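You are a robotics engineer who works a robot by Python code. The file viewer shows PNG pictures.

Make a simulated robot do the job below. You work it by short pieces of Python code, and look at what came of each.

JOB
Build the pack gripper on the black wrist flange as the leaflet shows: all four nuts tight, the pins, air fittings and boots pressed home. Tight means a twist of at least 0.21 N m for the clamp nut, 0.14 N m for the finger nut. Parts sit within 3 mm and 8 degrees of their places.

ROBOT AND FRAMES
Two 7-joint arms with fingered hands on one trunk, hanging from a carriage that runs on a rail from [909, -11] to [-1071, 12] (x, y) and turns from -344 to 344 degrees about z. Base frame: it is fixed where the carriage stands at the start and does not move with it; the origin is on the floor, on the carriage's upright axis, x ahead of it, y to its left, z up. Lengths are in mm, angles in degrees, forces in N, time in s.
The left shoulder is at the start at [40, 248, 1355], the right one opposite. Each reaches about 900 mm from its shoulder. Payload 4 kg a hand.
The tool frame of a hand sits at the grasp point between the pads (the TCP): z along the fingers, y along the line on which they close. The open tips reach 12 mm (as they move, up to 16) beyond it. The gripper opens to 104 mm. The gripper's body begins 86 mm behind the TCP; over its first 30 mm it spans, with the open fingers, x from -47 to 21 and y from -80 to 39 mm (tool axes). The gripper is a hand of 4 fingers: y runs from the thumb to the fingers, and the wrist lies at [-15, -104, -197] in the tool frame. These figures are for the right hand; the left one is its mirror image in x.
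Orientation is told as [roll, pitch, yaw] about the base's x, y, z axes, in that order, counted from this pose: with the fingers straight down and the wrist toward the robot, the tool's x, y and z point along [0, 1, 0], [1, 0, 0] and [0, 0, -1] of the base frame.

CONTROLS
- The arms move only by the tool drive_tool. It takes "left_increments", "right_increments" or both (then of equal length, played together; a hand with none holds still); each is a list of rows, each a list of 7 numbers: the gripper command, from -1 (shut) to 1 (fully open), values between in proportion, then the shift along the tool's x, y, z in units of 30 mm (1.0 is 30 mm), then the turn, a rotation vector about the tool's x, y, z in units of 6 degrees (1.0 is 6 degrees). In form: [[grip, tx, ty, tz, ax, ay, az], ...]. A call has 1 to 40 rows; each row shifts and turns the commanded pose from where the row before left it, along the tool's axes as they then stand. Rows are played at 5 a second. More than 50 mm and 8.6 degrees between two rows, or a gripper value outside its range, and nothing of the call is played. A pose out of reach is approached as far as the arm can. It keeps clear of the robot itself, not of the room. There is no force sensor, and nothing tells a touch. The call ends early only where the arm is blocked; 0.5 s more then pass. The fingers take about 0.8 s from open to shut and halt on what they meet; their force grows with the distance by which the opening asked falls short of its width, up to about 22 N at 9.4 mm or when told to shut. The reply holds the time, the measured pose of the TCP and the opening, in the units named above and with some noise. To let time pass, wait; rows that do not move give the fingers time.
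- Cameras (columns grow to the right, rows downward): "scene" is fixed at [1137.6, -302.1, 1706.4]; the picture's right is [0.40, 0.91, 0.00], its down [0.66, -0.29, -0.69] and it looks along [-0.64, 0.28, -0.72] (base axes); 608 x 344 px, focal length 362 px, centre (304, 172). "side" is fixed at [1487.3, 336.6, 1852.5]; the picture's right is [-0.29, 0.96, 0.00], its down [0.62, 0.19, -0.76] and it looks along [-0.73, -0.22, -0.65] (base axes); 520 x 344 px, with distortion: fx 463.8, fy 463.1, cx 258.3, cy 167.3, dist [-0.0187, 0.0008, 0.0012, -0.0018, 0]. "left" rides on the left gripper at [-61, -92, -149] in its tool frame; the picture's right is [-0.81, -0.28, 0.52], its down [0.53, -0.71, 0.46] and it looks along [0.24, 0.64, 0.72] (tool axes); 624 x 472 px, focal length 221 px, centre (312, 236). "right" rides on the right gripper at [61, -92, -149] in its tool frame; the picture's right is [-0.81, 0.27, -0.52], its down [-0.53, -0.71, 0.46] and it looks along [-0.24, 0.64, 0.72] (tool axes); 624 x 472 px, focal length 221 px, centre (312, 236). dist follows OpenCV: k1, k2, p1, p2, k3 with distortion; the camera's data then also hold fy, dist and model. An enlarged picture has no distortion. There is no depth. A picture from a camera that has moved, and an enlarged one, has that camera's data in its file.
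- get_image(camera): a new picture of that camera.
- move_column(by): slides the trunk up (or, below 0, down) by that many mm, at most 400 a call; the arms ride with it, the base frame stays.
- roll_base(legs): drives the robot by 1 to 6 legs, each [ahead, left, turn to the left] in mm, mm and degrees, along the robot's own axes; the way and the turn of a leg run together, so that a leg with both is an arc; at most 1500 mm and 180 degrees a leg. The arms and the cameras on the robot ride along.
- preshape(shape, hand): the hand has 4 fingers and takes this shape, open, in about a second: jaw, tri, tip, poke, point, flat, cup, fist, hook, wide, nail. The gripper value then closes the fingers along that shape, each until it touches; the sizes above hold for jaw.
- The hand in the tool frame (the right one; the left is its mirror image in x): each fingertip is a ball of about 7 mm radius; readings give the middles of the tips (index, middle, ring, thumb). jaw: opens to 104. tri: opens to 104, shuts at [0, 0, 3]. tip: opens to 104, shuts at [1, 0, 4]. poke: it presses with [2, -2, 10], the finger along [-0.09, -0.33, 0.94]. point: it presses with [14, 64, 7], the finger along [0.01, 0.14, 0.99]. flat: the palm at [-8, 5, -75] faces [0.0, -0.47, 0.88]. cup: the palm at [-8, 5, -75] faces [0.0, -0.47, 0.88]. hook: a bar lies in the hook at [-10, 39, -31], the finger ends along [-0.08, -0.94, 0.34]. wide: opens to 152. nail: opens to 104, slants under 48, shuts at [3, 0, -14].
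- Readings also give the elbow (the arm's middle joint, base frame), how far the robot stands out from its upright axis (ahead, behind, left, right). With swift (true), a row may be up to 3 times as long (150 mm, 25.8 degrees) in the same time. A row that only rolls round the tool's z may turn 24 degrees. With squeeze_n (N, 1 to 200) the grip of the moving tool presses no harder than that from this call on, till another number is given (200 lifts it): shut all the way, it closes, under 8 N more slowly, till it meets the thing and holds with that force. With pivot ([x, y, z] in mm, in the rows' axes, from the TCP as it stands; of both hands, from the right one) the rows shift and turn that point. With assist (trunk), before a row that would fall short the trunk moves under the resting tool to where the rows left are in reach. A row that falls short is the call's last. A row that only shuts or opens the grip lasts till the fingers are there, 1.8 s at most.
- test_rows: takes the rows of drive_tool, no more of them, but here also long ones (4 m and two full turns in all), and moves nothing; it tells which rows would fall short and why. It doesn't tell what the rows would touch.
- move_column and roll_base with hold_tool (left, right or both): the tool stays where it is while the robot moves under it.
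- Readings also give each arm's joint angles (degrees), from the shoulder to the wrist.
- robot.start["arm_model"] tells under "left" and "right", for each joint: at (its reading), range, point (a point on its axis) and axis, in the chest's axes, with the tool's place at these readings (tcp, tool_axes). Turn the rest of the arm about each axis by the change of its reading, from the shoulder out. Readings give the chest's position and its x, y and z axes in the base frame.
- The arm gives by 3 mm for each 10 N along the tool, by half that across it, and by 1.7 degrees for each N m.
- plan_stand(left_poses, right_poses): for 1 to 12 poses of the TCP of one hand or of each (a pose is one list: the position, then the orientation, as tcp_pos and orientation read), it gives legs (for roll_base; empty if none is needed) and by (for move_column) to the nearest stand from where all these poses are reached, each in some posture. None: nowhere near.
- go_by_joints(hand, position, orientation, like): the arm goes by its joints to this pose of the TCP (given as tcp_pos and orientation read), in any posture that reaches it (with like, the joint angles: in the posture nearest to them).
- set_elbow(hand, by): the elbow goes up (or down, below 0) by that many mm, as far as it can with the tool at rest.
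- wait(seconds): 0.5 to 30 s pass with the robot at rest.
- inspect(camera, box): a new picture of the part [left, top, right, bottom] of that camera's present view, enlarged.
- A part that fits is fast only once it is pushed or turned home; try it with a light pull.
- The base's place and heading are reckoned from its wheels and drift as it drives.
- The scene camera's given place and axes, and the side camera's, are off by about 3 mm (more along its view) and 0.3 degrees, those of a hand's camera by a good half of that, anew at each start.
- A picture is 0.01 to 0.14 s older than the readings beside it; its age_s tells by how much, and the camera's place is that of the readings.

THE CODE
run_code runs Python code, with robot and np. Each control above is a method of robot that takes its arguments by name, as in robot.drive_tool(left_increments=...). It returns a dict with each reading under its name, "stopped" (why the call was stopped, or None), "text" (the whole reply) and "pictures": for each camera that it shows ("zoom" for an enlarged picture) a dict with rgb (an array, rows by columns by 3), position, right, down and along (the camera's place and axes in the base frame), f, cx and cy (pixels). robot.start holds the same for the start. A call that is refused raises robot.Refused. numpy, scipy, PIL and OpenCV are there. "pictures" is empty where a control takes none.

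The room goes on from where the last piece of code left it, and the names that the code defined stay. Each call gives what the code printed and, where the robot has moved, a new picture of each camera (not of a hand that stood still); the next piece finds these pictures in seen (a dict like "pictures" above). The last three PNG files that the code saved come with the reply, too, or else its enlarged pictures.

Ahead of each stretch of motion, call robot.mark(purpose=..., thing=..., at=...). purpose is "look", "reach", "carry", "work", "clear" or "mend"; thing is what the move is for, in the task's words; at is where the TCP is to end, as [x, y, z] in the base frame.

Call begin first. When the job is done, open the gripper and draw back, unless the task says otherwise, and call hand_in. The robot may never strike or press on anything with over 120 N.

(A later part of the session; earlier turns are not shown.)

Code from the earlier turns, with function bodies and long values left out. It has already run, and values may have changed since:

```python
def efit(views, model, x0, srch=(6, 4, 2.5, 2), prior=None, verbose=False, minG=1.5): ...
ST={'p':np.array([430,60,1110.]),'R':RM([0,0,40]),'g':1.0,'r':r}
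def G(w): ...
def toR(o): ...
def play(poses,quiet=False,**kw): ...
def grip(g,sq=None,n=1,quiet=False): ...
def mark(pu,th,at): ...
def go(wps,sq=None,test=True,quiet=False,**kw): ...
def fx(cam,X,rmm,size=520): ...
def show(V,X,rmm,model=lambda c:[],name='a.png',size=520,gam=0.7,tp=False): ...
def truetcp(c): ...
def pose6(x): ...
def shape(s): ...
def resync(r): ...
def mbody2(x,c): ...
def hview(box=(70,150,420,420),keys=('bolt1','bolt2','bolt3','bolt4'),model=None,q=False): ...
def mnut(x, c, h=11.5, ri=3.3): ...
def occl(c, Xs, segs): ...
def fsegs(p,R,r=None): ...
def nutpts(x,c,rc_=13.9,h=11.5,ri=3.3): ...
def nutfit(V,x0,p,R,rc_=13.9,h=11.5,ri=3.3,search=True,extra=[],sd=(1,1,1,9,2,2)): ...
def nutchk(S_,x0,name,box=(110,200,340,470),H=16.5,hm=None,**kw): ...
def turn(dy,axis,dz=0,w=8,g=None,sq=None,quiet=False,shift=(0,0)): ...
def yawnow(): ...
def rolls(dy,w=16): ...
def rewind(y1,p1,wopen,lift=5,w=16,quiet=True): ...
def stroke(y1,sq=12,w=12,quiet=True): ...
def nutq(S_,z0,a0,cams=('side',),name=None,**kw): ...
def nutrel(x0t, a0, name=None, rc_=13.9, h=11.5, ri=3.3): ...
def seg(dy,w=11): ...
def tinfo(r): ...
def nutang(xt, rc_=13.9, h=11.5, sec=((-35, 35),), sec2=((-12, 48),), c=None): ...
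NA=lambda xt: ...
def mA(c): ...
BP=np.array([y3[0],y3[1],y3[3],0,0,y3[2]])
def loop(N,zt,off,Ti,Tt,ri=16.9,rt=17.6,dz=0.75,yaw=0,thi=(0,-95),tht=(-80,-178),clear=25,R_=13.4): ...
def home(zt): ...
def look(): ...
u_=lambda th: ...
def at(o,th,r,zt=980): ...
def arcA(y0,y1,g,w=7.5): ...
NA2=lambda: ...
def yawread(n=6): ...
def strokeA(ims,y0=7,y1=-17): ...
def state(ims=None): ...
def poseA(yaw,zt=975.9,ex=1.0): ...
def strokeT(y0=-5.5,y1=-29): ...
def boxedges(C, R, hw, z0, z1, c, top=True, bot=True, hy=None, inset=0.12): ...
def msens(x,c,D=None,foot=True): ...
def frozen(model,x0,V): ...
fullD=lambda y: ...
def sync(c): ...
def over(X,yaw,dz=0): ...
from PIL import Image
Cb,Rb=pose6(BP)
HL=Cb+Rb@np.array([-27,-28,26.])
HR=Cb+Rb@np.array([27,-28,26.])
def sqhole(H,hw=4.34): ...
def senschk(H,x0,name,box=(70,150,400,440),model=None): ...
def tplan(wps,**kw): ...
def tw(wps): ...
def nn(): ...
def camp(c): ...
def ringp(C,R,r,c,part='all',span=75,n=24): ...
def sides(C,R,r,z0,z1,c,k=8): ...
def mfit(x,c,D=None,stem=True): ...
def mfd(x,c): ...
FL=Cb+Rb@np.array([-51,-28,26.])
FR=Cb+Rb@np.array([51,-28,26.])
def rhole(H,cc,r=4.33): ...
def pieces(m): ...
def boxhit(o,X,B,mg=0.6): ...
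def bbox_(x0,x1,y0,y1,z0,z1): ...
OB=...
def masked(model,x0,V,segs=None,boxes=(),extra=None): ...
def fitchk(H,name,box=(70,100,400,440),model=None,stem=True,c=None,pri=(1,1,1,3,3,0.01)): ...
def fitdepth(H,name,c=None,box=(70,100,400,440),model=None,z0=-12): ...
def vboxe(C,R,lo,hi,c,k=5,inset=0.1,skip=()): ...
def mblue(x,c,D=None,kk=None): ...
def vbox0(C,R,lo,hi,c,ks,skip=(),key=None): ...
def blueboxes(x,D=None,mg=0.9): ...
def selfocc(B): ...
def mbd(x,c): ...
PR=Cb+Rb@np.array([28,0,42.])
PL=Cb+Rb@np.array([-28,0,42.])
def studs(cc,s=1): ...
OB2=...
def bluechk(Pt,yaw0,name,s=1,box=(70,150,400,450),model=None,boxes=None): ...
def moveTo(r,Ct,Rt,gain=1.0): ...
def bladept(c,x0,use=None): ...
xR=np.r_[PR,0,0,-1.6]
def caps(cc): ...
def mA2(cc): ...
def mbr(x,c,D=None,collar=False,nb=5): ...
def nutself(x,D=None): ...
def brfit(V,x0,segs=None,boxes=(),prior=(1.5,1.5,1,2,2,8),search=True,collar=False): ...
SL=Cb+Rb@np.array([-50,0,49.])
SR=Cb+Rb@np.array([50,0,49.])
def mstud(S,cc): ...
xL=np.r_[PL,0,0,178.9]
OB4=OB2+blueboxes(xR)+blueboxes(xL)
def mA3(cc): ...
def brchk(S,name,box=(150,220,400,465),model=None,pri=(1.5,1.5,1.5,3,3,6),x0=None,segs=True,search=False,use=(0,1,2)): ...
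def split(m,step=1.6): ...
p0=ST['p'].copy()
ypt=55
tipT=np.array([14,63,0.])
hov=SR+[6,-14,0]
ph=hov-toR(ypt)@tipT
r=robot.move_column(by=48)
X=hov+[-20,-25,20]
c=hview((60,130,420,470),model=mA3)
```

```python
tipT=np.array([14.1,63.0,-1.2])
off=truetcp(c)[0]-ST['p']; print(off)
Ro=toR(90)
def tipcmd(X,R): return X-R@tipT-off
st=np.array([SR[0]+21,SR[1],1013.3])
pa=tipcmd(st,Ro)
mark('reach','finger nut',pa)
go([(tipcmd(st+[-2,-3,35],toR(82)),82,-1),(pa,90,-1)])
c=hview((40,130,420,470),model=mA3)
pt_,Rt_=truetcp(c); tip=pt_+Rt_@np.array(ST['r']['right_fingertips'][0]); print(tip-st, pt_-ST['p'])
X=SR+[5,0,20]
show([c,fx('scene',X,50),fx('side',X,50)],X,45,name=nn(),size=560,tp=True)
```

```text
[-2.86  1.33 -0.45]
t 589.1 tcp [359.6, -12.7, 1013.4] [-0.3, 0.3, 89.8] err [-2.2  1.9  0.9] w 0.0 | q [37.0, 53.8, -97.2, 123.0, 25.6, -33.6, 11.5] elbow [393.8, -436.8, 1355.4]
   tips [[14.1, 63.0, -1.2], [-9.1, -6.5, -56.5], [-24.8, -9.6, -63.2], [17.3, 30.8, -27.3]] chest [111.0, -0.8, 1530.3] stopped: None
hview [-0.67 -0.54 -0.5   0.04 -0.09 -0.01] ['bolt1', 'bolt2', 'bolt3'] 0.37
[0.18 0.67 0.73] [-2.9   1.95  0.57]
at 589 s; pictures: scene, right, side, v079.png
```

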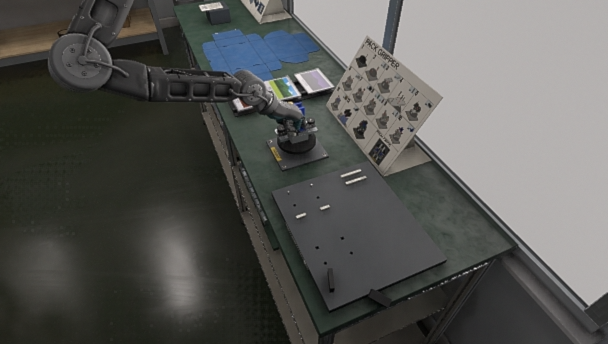

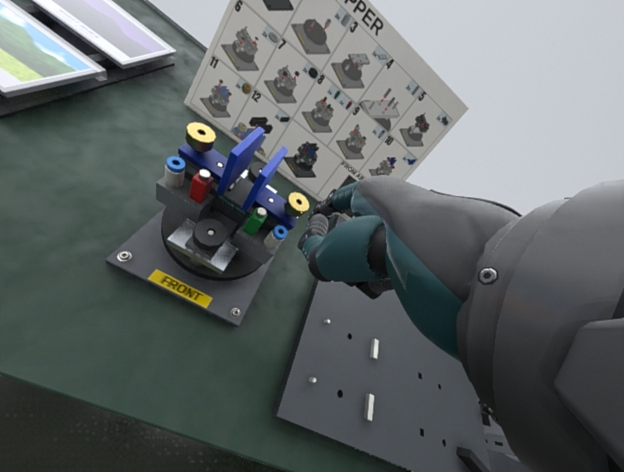

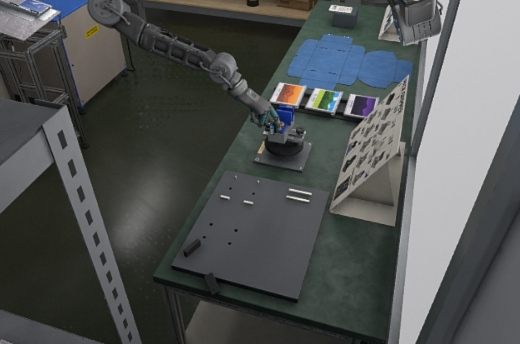

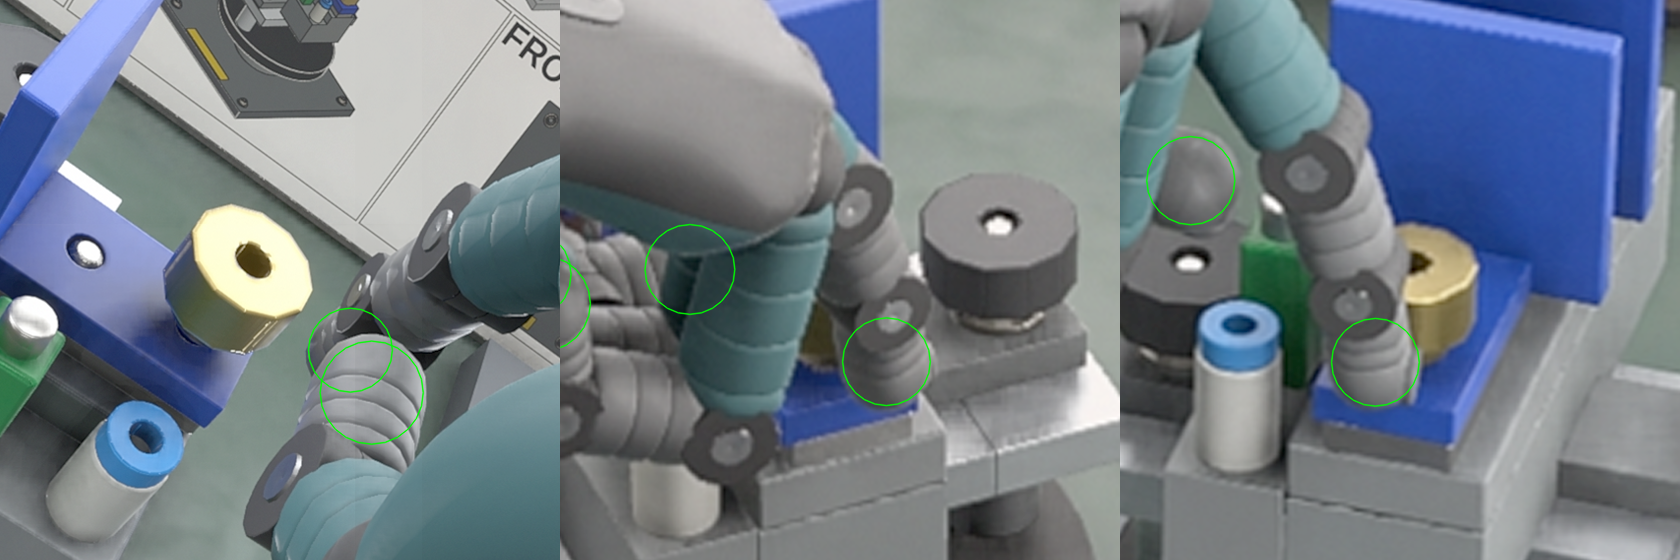

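```python
off=pt_-ST['p']
def orbit(S,R,a0,a1,z0,z1,rad=12.,step=22.5,r_in=None,r_out=None):
    ps=[]
    n=int(round(abs(a1-a0)/step))
    for i in range(1,n+1):
        a=a0+(a1-a0)*i/n; rr=rad
        if r_in and i<3: rr=r_in+(rad-r_in)*i/3
        if r_out and i>n-2: rr=rad+(r_out-rad)*(i-(n-2))/2
        X=np.array([S[0]+rr*np.cos(np.radians(a)),S[1]+rr*np.sin(np.radians(a)),z0+(z1-z0)*i/n])
        ps.append((tipcmd(X,R),R,-1))
    return ps
def nuth(S,z0,name,box=(40,130,420,470),use=(0,),yaw=0):
    c=hview(box,model=mA3)
    X=S+[0,0,12]
    V=[c,fx('scene',X,40),fx('side',X,40)]
    pt_,Rt_=truetcp(c); tips=np.array(ST['r']['right_fingertips'])
    W=lambda q:pt_+Rt_@np.array(q,float)
    sg=[(W(tips[0]),W(tips[0]+[0,-3,-14]),8.5),(W(tips[0]+[0,-3,-14]),W([13,50,-38]),9.5),(W([13,50,-38]),W([10,30,-78]),11),(W(tips[3]),W([20,5,-38]),9.5),(W([20,5,-38]),W([10,-30,-70]),16)]
    r,md=brfit([V[i] for i in use],np.r_[S+[0,0,z0],0,0,yaw],sg,OB4,prior=(0.1,0.1,2,0.2,0.2,8),search=True)
    tip=W(tips[0])
    print('nut z',round(r[2]-S[2],2),'yaw',round(r[5]%30,1),'xy',r[:2]-S[:2],'| tip',tip-S,'r',np.hypot(*(tip-S)[:2]),'tcp-cmd',pt_-ST['p'])
    show(V,X,30,lambda cc:md(r,c) if cc is c else mbr(r,cc),name=name,size=480,tp=True)
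    return c,r
c,r=nuth(SR,3.7,nn())
mark('work','finger nut',tipcmd(np.array([SR[0]+12,SR[1],1012]),Ro))
ps=orbit(SR,Ro,0,-382.5,1013.2,1012.0,rad=12.,r_in=21)
play(ps)
c,r=nuth(SR,2.6,nn())
```

```text
hview [-0.67 -0.55 -0.51  0.04 -0.07 -0.01] ['bolt1', 'bolt2', 'bolt3'] 0.36
nut z 3.89 yaw 12.5 xy [-0.01  0.  ] | tip [21.18  0.66 15.29] r 21.187658745023143 tcp-cmd [-2.89  1.94  0.56]
t 592.9 tcp [351.9, -17.7, 1011.1] [-0.3, 0.2, 89.6] err [-0.   2.1  0.9] w 96.1 | q [35.3, 54.6, -97.3, 123.5, 22.8, -33.2, 13.0] elbow [384.6, -444.9, 1355.0]
   tips [[12.6, 59.3, 0.4], [-9.1, -6.5, -56.5], [-24.8, -9.6, -63.2], [17.3, 30.8, -27.3]] chest [110.4, -2.1, 1531.4] stopped: None
hview [-1.49 -0.61 -1.16 -0.02 -0.03 -0.02] ['bolt1', 'bolt3'] 0.36
nut z 3.59 yaw 6.3 xy [-0.07  0.01] | tip [14.28 -9.1  10.81] r 16.932201609596056 tcp-cmd [-1.67  1.05  0.02]
at 593 s; pictures: scene, right, side, v080.png, v081.png
```

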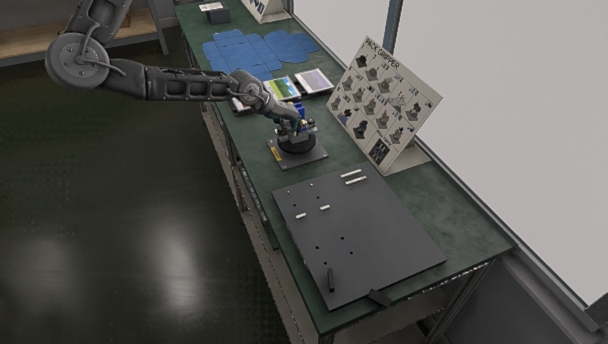

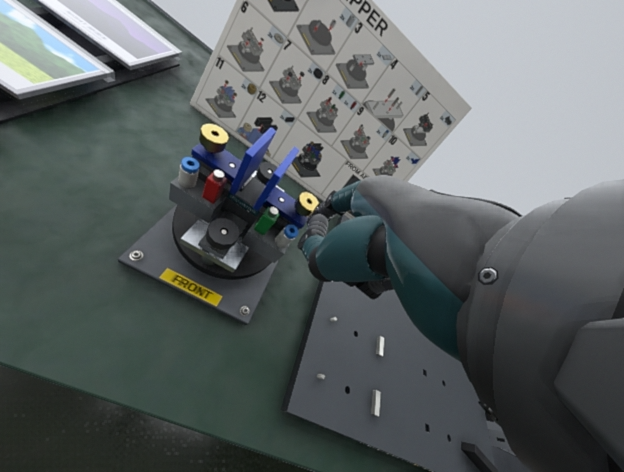

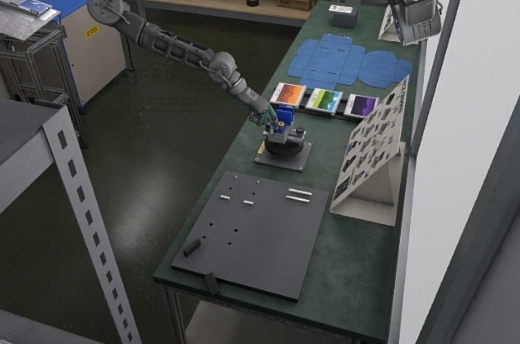

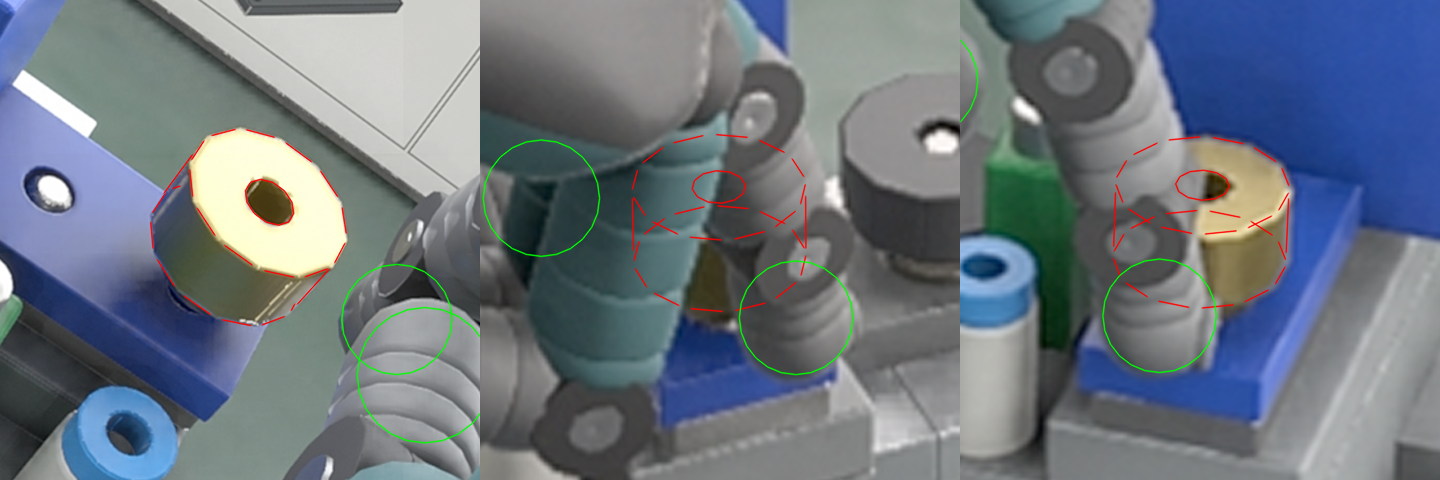

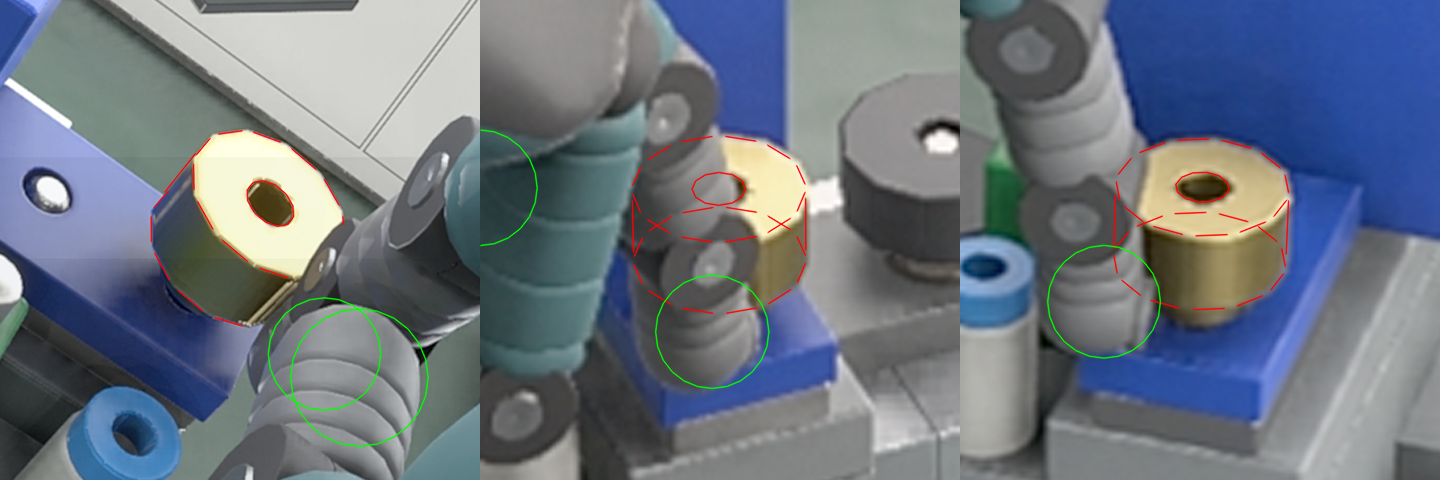

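```python
off=np.array([-2.3,1.4,0.1])
def orbit(S,R,a0,a1,z0,z1,rad=12.,step=22.5,r_in=None,r_out=None,kz=0.44):
    ps=[]; n=int(round(abs(a1-a0)/step)); ey=R[:,1]
    for i in range(1,n+1):
        a=a0+(a1-a0)*i/n; rr=rad
        if r_in and i<3: rr=r_in+(rad-r_in)*i/3
        if r_out and i>n-2: rr=rad+(r_out-rad)*(i-(n-2))/2
        u=np.array([np.cos(np.radians(a)),np.sin(np.radians(a)),0])
        X=np.array([S[0],S[1],z0+(z1-z0)*i/n])+rr*u
        X[2]-=kz*max(0,16.0-rr)*(u@ey)
        ps.append((tipcmd(X,R),R,-1))
    return ps
ps=orbit(SR,Ro,-22.5,-382.5,SR[2]+15.3,SR[2]+14.3,rad=7.5,r_in=12)
play(ps)
c,r=nuth(SR,2.8,nn())
```

```text
t 596.6 tcp [349.9, -16.8, 1012.9] [-0.6, -0.4, 89.3] err [ 2.7  0.8 -0.3] w 96.1 | q [34.0, 54.7, -96.4, 124.0, 21.4, -33.4, 13.6] elbow [384.4, -442.6, 1354.4]
   tips [[10.4, 54.9, 2.9], [-9.1, -6.5, -56.5], [-24.8, -9.6, -63.2], [17.3, 30.8, -27.3]] chest [110.8, -1.9, 1531.4] stopped: None
hview [-1.48 -0.53 -0.36  0.04 -0.18 -0.08] ['bolt1', 'bolt3', 'bolt4'] 0.38
nut z 2.97 yaw 28.5 xy [-0.1  0. ] | tip [ 14.23 -11.67  11.12] r 18.400601466437056 tcp-cmd [ 0.48  0.54 -0.61]
at 597 s; pictures: scene, side, v082.png
```

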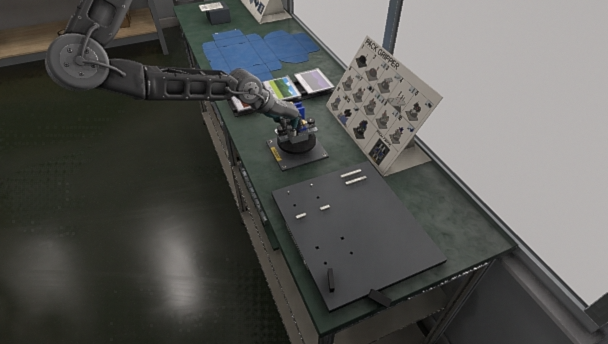

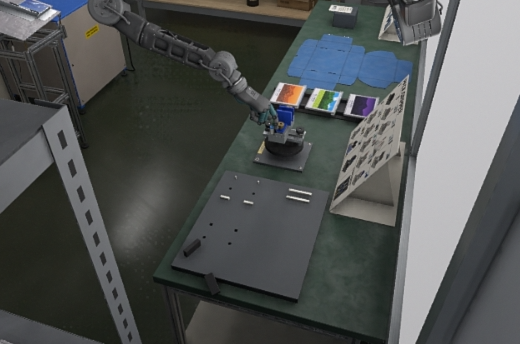

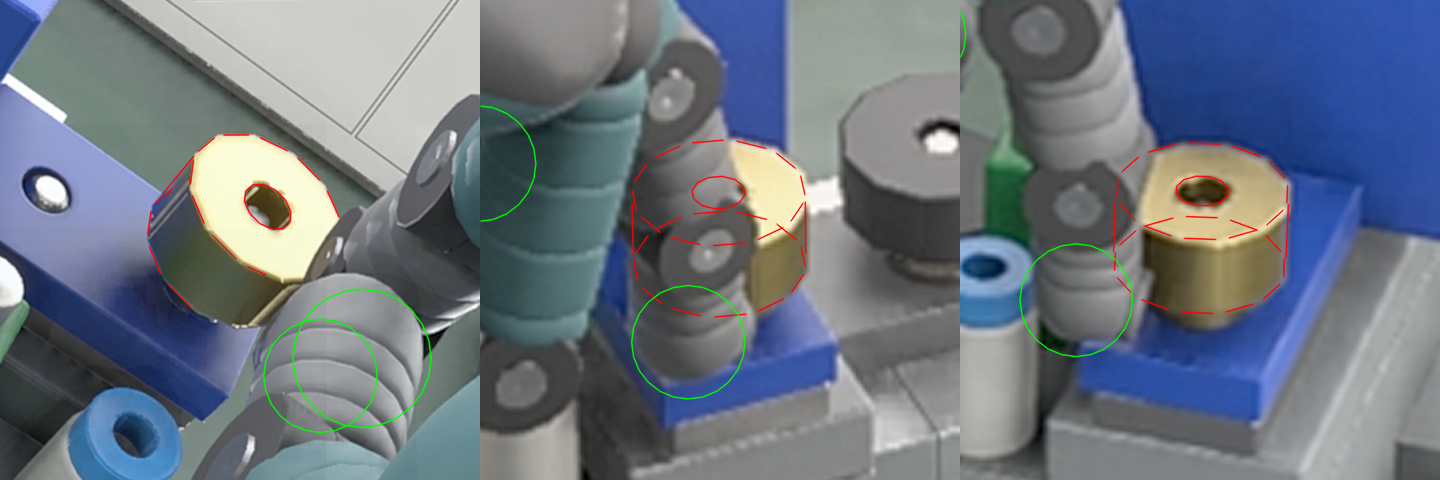

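```python
ps=orbit(SR+[0,1.5,0],Ro,-22.5,-742.5,SR[2]+16.0,SR[2]+14.5,rad=7.5)
play(ps)
c,r=nuth(SR,1.6,nn())
```

```text
t 603.5 tcp [339.8, -26.9, 1005.9] [-0.1, 1.9, 91.2] err [ -7.4 -10.8  -7.5] w 0.1 | q [34.6, 54.4, -97.4, 123.7, 23.7, -34.7, 10.6] elbow [380.9, -440.6, 1353.4]
   tips [[17.6, 62.7, -0.1], [-9.1, -6.5, -56.5], [-24.8, -9.6, -63.2], [17.3, 30.8, -27.3]] chest [108.3, -2.4, 1531.8] stopped: None
hview [-0.88 -1.51 -0.56 -0.    0.3  -0.57] ['bolt1', 'bolt3'] 0.35
nut z 2.36 yaw 21.2 xy [-0.12  0.01] | tip [ -3.3  -15.66   4.52] r 16.00899897717483 tcp-cmd [ -8.31 -12.36  -8.18]
at 604 s; pictures: scene, right, side, v083.png
```

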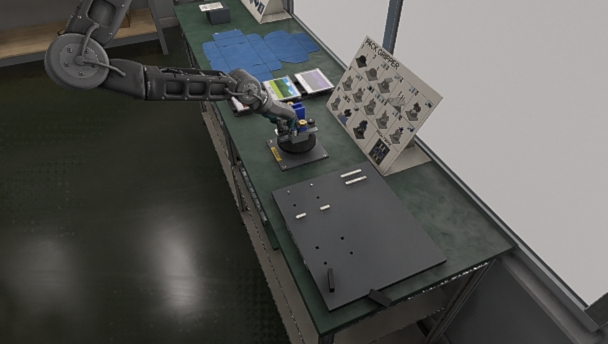

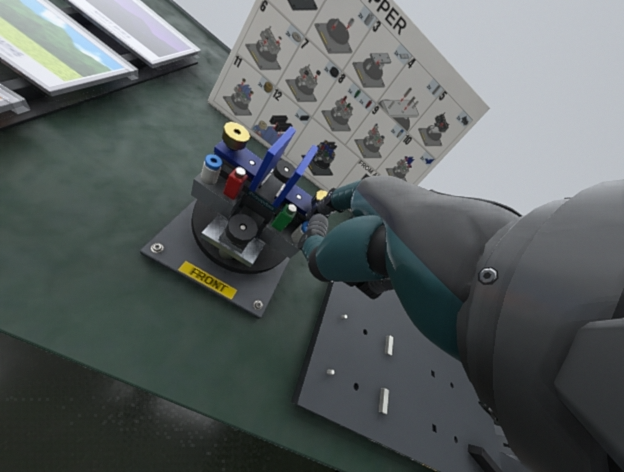

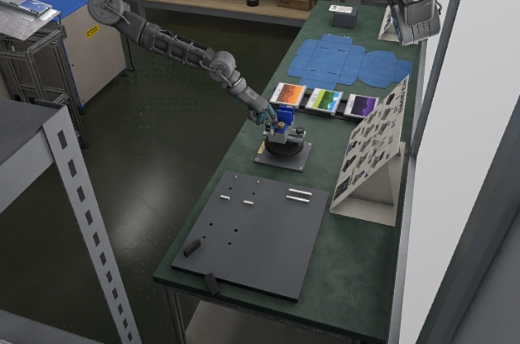

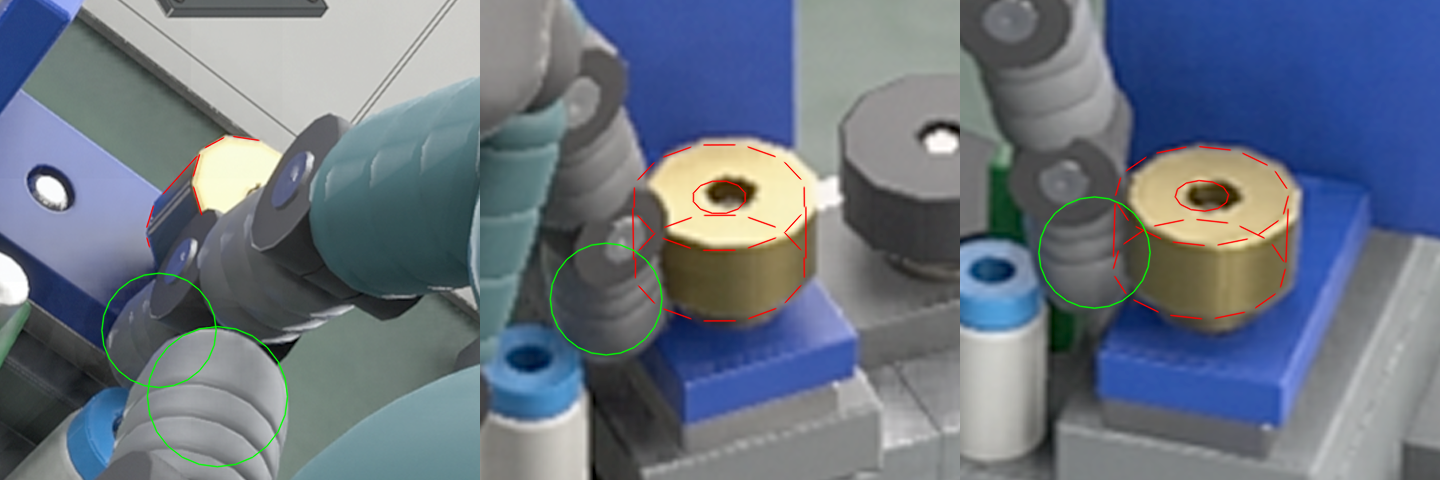

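```python
pt_,Rt_=truetcp(c)
pu=pt_-off
mark('mend','finger nut',pu+[0,-3,25])
p0=ST['p'].copy()
go([(np.array([pu[0],pu[1]+1,p0[2]-2]),90,-1),(np.array([pu[0],pu[1]-2,p0[2]+14]),90,-1)],v=5,blend=2)
c,r=nuth(SR,2.3,nn())
Vs=[c,fx('scene',Cb+[0,0,50],75),fx('side',Cb+[0,0,50],75)]
show(Vs,Cb+[10,0,50],70,lambda cc:list(mbody2(BP,cc))+caps(cc),name=nn(),size=640)
```

```text
t 605.6 tcp [340.3, -30.7, 1026.7] [-0.4, -0.2, 89.7] err [-0.8  1.1 -0.7] w 95.6 | q [35.1, 58.3, -97.7, 128.0, 21.5, -33.5, 13.4] elbow [381.3, -458.7, 1365.8]
   tips [[14.4, 62.3, -0.1], [-9.1, -6.5, -56.5], [-24.8, -9.6, -63.2], [17.3, 30.8, -27.3]] chest [110.8, -0.5, 1531.7] stopped: None
hview [-2.49 -2.63 -0.93 -0.02 -0.1  -1.07] ['bolt1', 'bolt3'] 0.33
nut z 2.42 yaw 24.7 xy [0.01 0.  ] | tip [  1.43 -20.43  27.96] r 20.478099222971082 tcp-cmd [-2.9  -1.51 -0.91]
at 606 s; pictures: scene, right, side, v084.png, v085.png
```

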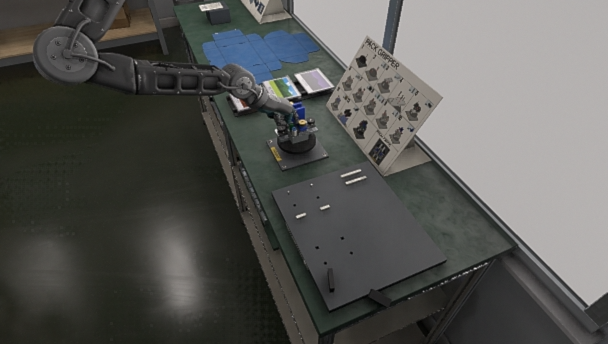

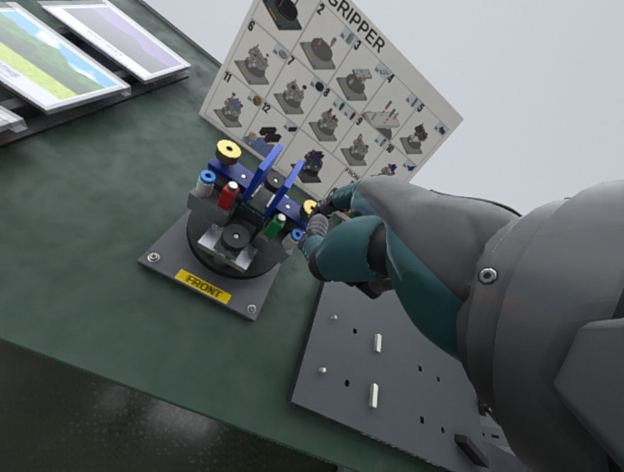

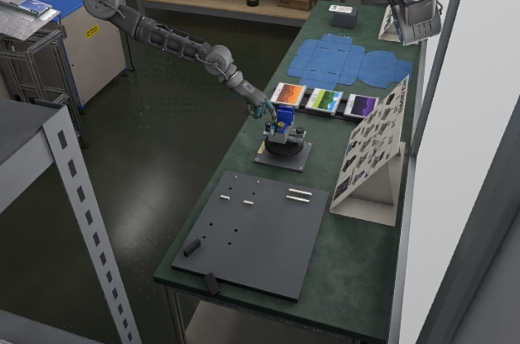

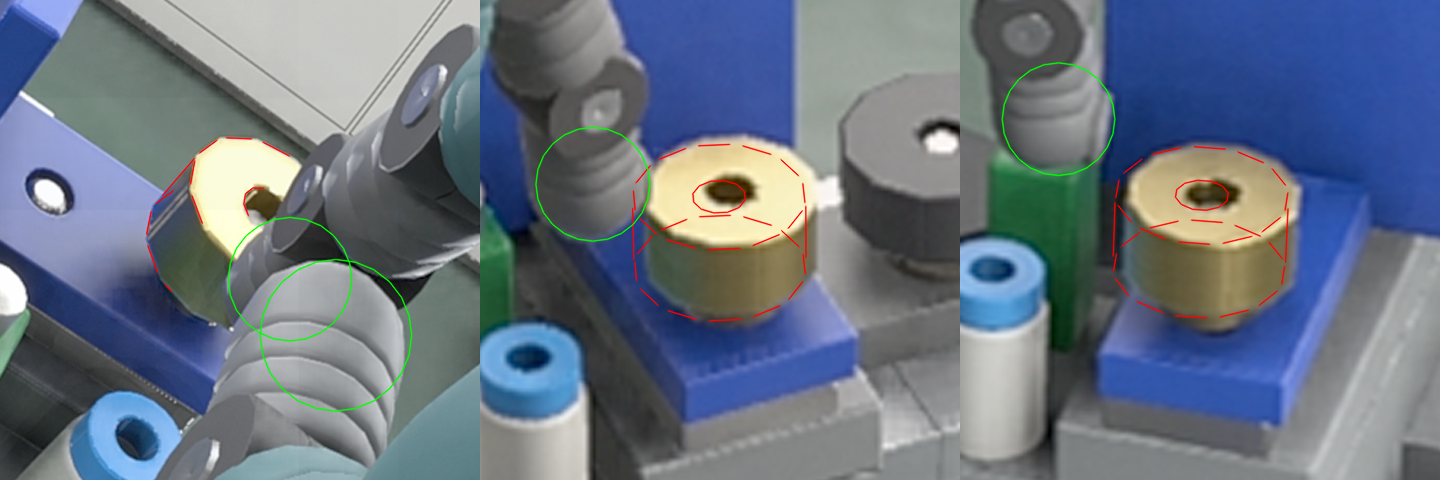

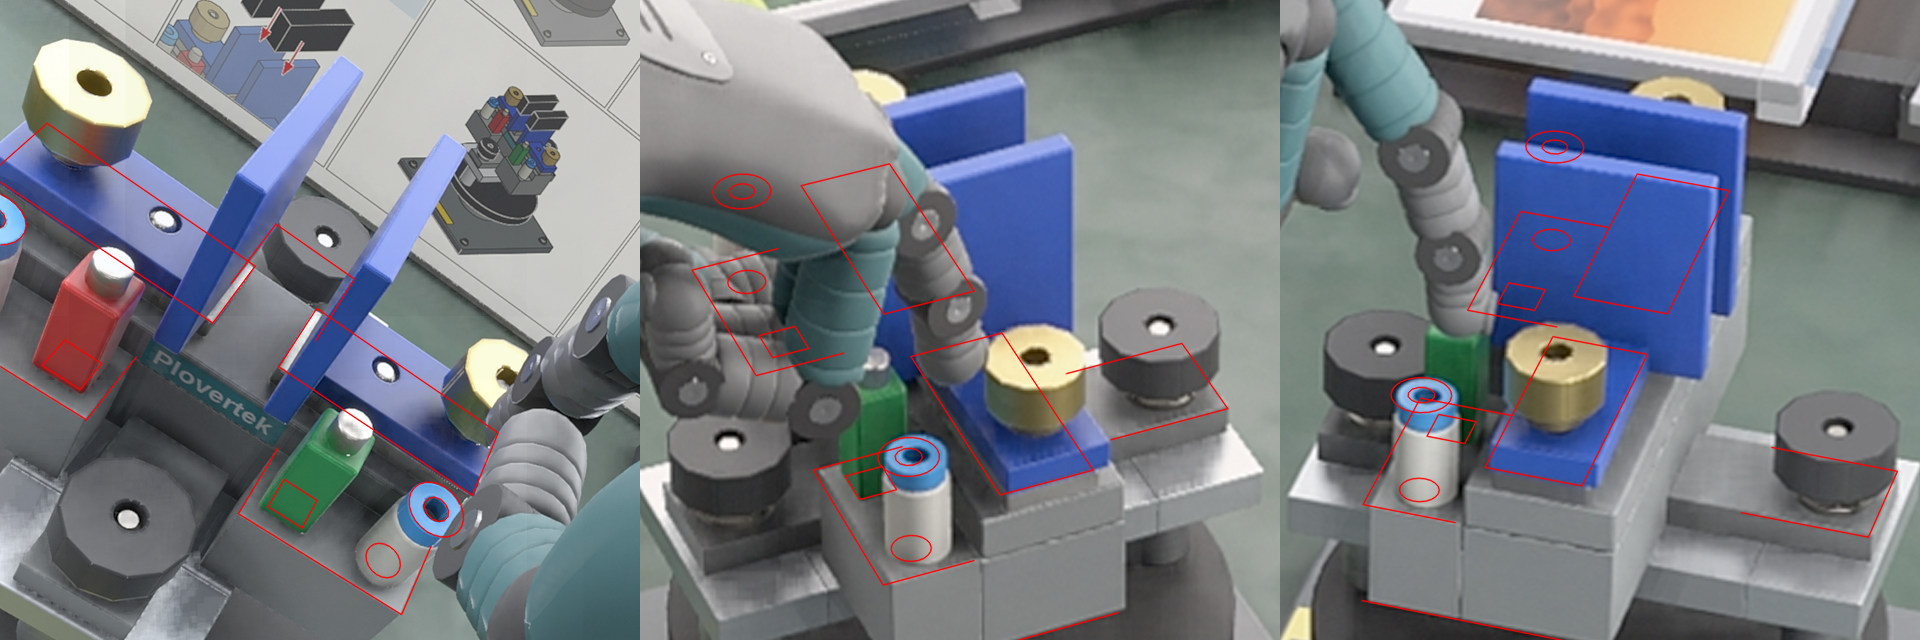

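```python
def fulltop(x,cc,dep=-12.0):
    C,R=pose6(x)
    m=[]
    for s in (-1,1):
        H=C+R@np.array([51*s,-28,26.])
        m+=ringp(H+[0,0,25.2],R,6.53,cc)+ringp(H+[0,0,25.2],R,2.9,cc,n=12)+sides(H,R,7.03,2,19,cc)
        m+=vbox0(C,R,(min(18*s,60*s),-38,0),(max(18*s,60*s),-17,26),cc,(8,4,5))
        m+=vbox0(C,R,(min(8*s,60*s),-11,36),(max(8*s,60*s),11,42),cc,(10,4,2))
    m+=vbox0(C,R,(-60,-17,0),(60,17,36),cc,(20,6,6))
    return m
def handsegs(c):
    pt_,Rt_=truetcp(c); tips=np.array(ST['r']['right_fingertips'])
    W=lambda q:pt_+Rt_@np.array(q,float)
    if ST['r']['right_shape']!='point': return fsegs(pt_,Rt_)
    return [(W(tips[0]),W(tips[0]+[0,-3,-14]),8.5),(W(tips[0]+[0,-3,-14]),W([13,50,-38]),9.5),(W([13,50,-38]),W([10,30,-78]),11),(W(tips[3]),W([20,5,-38]),9.5),(W([20,5,-38]),W([10,-30,-70]),16),
            (W([-8,25,-33]),W([-8,30,-75]),11),(W([-30,20,-33]),W([-30,25,-75]),11),(W([-8,25,-33]),W([-9,-5,-40]),10),(W([-30,20,-33]),W([-25,-8,-45]),10),(W([-12,15,-85]),W([-15,-60,-140]),38)]
def nutboxes():
    return [(S+[0,0,13],Rb,np.array([9,9,6.])) for S in (SL,SR)]+[(np.array([273.4,-0.5,970]),Rb,np.array([11,11,5.])),(np.array([274.9,103.6,970]),Rb,np.array([11,11,5.]))]
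Vs=[fx('scene',Cb+[10,0,35],62),fx('side',Cb+[10,0,35],62)]
x0=BP+[0,0,0,0,0,1.6]
md=masked(fulltop,x0,Vs,handsegs(c),OB4+nutboxes())
bp=efit(Vs,md,x0,prior=[2,2,1,1,1,3]); print(BP,bp)
for v in Vs: print(efit([v],md,bp,prior=[2,2,0.05,0.05,0.05,3]))
show(Vs,Cb+[20,0,30],60,lambda cc:md(bp,cc),name=nn(),size=800)
```

```text
[273.84  50.83 949.74   0.     0.    -1.28] [273.74  50.95 950.58   0.2    0.15   0.29]
[273.85  51.23 950.58   0.2    0.15  -0.01]
[273.74  50.91 950.58   0.21   0.15   0.33]
at 606 s; pictures: none, as the robot has not moved
```

View /workdir/runs/start0/v086.png

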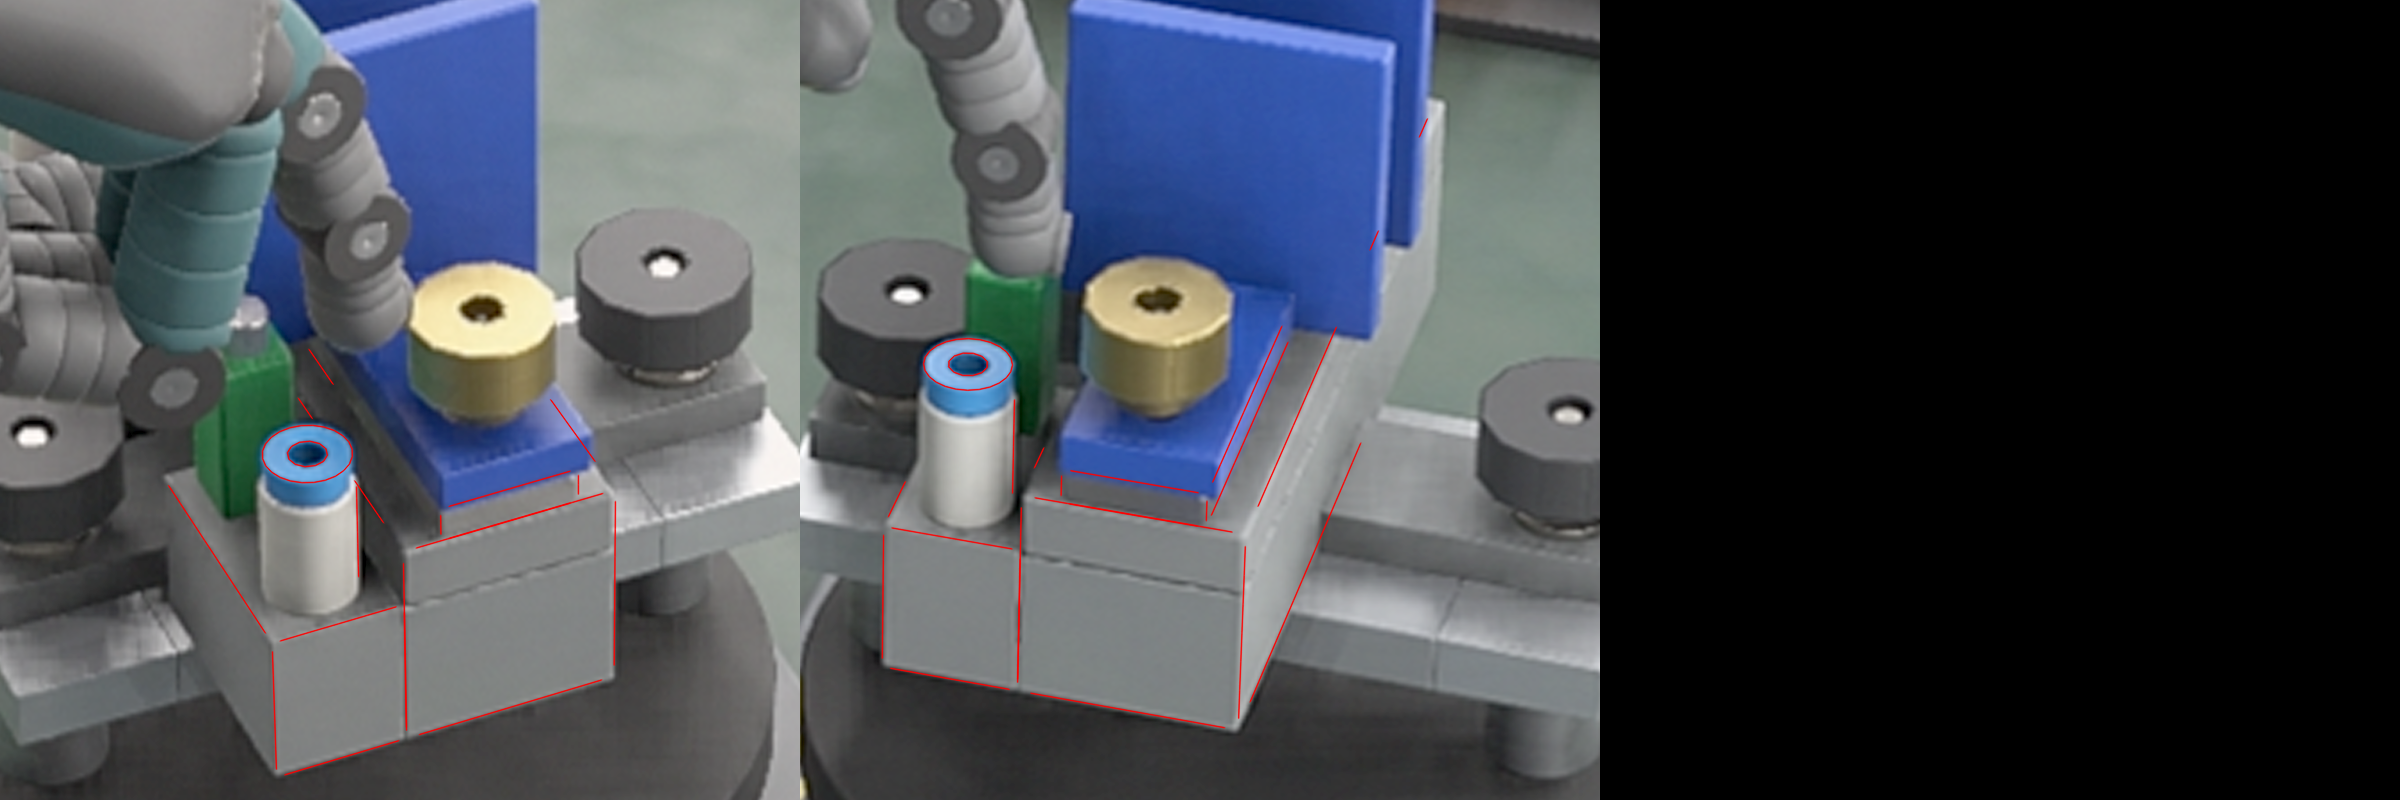

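```python
import cv2
A=np.array(Image.open('v082.png').convert('RGB')).astype(np.float32);B=np.array(Image.open('v084.png').convert('RGB')).astype(np.float32)
def shift(box,m=34):
    l,t,r_,b=box
    tp=A[t:b,l:r_]; L=max(0,l-m);Tt=max(0,t-m); S_=B[Tt:min(B.shape[0],b+m),L:r_+m]
    R_=cv2.matchTemplate(S_,tp,cv2.TM_CCOEFF_NORMED); y,x=np.unravel_index(R_.argmax(),R_.shape)
    return (x+L-l,y+Tt-t,round(float(R_.max()),2))
for nm_,box in dict(side_body=(1035,385,1100,465),side_jaw=(1230,405,1300,470),side_fit=(962,225,1032,310),side_blade=(1330,170,1400,260),scene_body=(830,370,900,450),scene_fit=(500,330,560,380),scene_nutB=(850,80,950,270)).items():
    print(nm_,shift(box))
im=np.vstack([A[:,480:],B[:,480:]]).astype(np.uint8); Image.fromarray(im).save(nn())
```

```text
side_body (np.int64(9), np.int64(1), 0.98)
side_jaw (np.int64(20), np.int64(3), 0.89)
side_fit (np.int64(9), np.int64(3), 0.93)
side_blade (np.int64(10), np.int64(1), 0.97)
scene_body (np.int64(9), np.int64(-2), 0.9)
scene_fit (np.int64(14), np.int64(6), 0.47)
scene_nutB (np.int64(0), np.int64(0), 1.0)
at 606 s; pictures: v087.png
```

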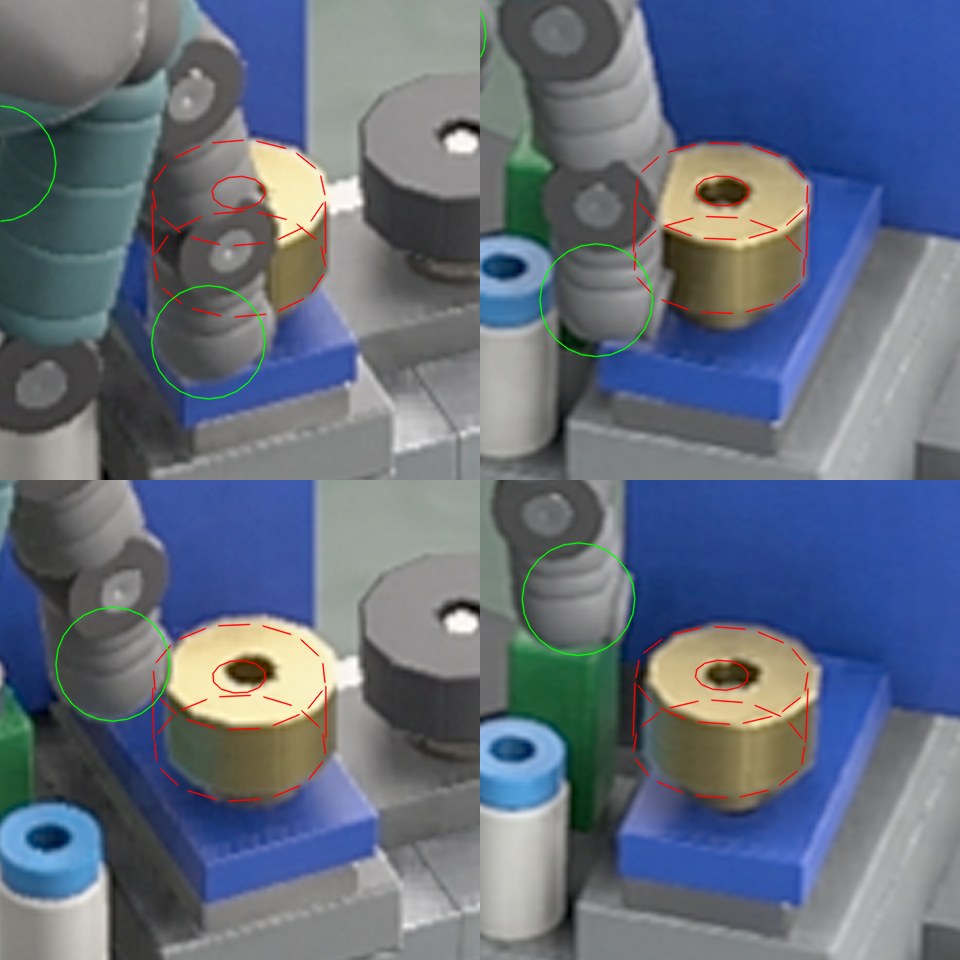

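```python
BP_old=BP.copy(); BP=np.array([273.8,50.85,949.74,0,0,-0.05]); Cb,Rb=pose6(BP)
def updgeo():
    global HL,HR,FL,FR,PL,PR,SL,SR,OB,OB2,OB4
    B=lambda *a:Cb+Rb@np.array(a,float)
    HL,HR,FL,FR,PL,PR,SL,SR=B(-27,-28,26),B(27,-28,26),B(-51,-28,26),B(51,-28,26),B(-28,0,42),B(28,0,42),B(-50,0,49),B(50,0,49)
    OB=[bbox_(-33,-21,-34,-22,26,54),bbox_(21,33,-34,-22,26,54),bbox_(-31,-23,-32,-24,54,60),bbox_(23,31,-32,-24,54,60),
    bbox_(-59.3,59.3,-16.3,16.3,0,35.3),bbox_(-59.3,-8.7,-10.3,10.3,35,41.3),bbox_(8.7,59.3,-10.3,10.3,35,41.3),bbox_(-59.3,-18.7,-37.3,-17,0,25.3),bbox_(18.7,59.3,-37.3,-17,0,25.3)]
    OB2=OB+[bbox_(-57,-45,-34,-22,26,50),bbox_(45,57,-34,-22,26,50)]
    OB4=OB2+blueboxes(xR)+blueboxes(xL)
updgeo()
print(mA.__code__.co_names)
def mA3(cc):
    f=masked(lambda x,q:fulltop(BP,q),None,[cc],handsegs(cc),OB4+nutboxes())
    return f(None,cc)
c=hview((40,100,420,470),model=mA3)
Vs=[c,fx('scene',Cb+[10,0,60],62),fx('side',Cb+[10,0,60],62)]
for nm_,x0 in (('xR',np.r_[PR,0,0,0.]),('xL',np.r_[PL,0,0,180.])):
    other=blueboxes(xL if nm_=='xR' else xR)
    md=masked(mblue,x0,Vs,handsegs(c),OB2+other+nutboxes(),extra=selfocc(blueboxes(x0)))
    q=efit(Vs,md,x0,prior=[1,1,0.5,1,1,3]); print(nm_,q,q[:3]-x0[:3]); globals()[nm_]=q
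updgeo()
show([c],Cb+[0,-10,50],75,lambda cc:mA3(cc)+md(q,cc),name=nn(),size=600)
c,r=nuth(SR,2.3,nn(),box=(40,100,420,470),use=(0,1,2))
```

```text
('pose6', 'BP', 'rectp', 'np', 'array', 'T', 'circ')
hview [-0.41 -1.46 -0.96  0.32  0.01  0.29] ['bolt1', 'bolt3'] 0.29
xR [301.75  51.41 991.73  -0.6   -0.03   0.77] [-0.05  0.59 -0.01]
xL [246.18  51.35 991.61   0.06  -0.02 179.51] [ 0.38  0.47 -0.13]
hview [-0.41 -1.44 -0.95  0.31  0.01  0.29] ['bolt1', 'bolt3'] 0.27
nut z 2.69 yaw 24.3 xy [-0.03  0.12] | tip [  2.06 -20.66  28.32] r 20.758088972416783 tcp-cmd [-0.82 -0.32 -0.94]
at 606 s; pictures: v088.png, v089.png
```

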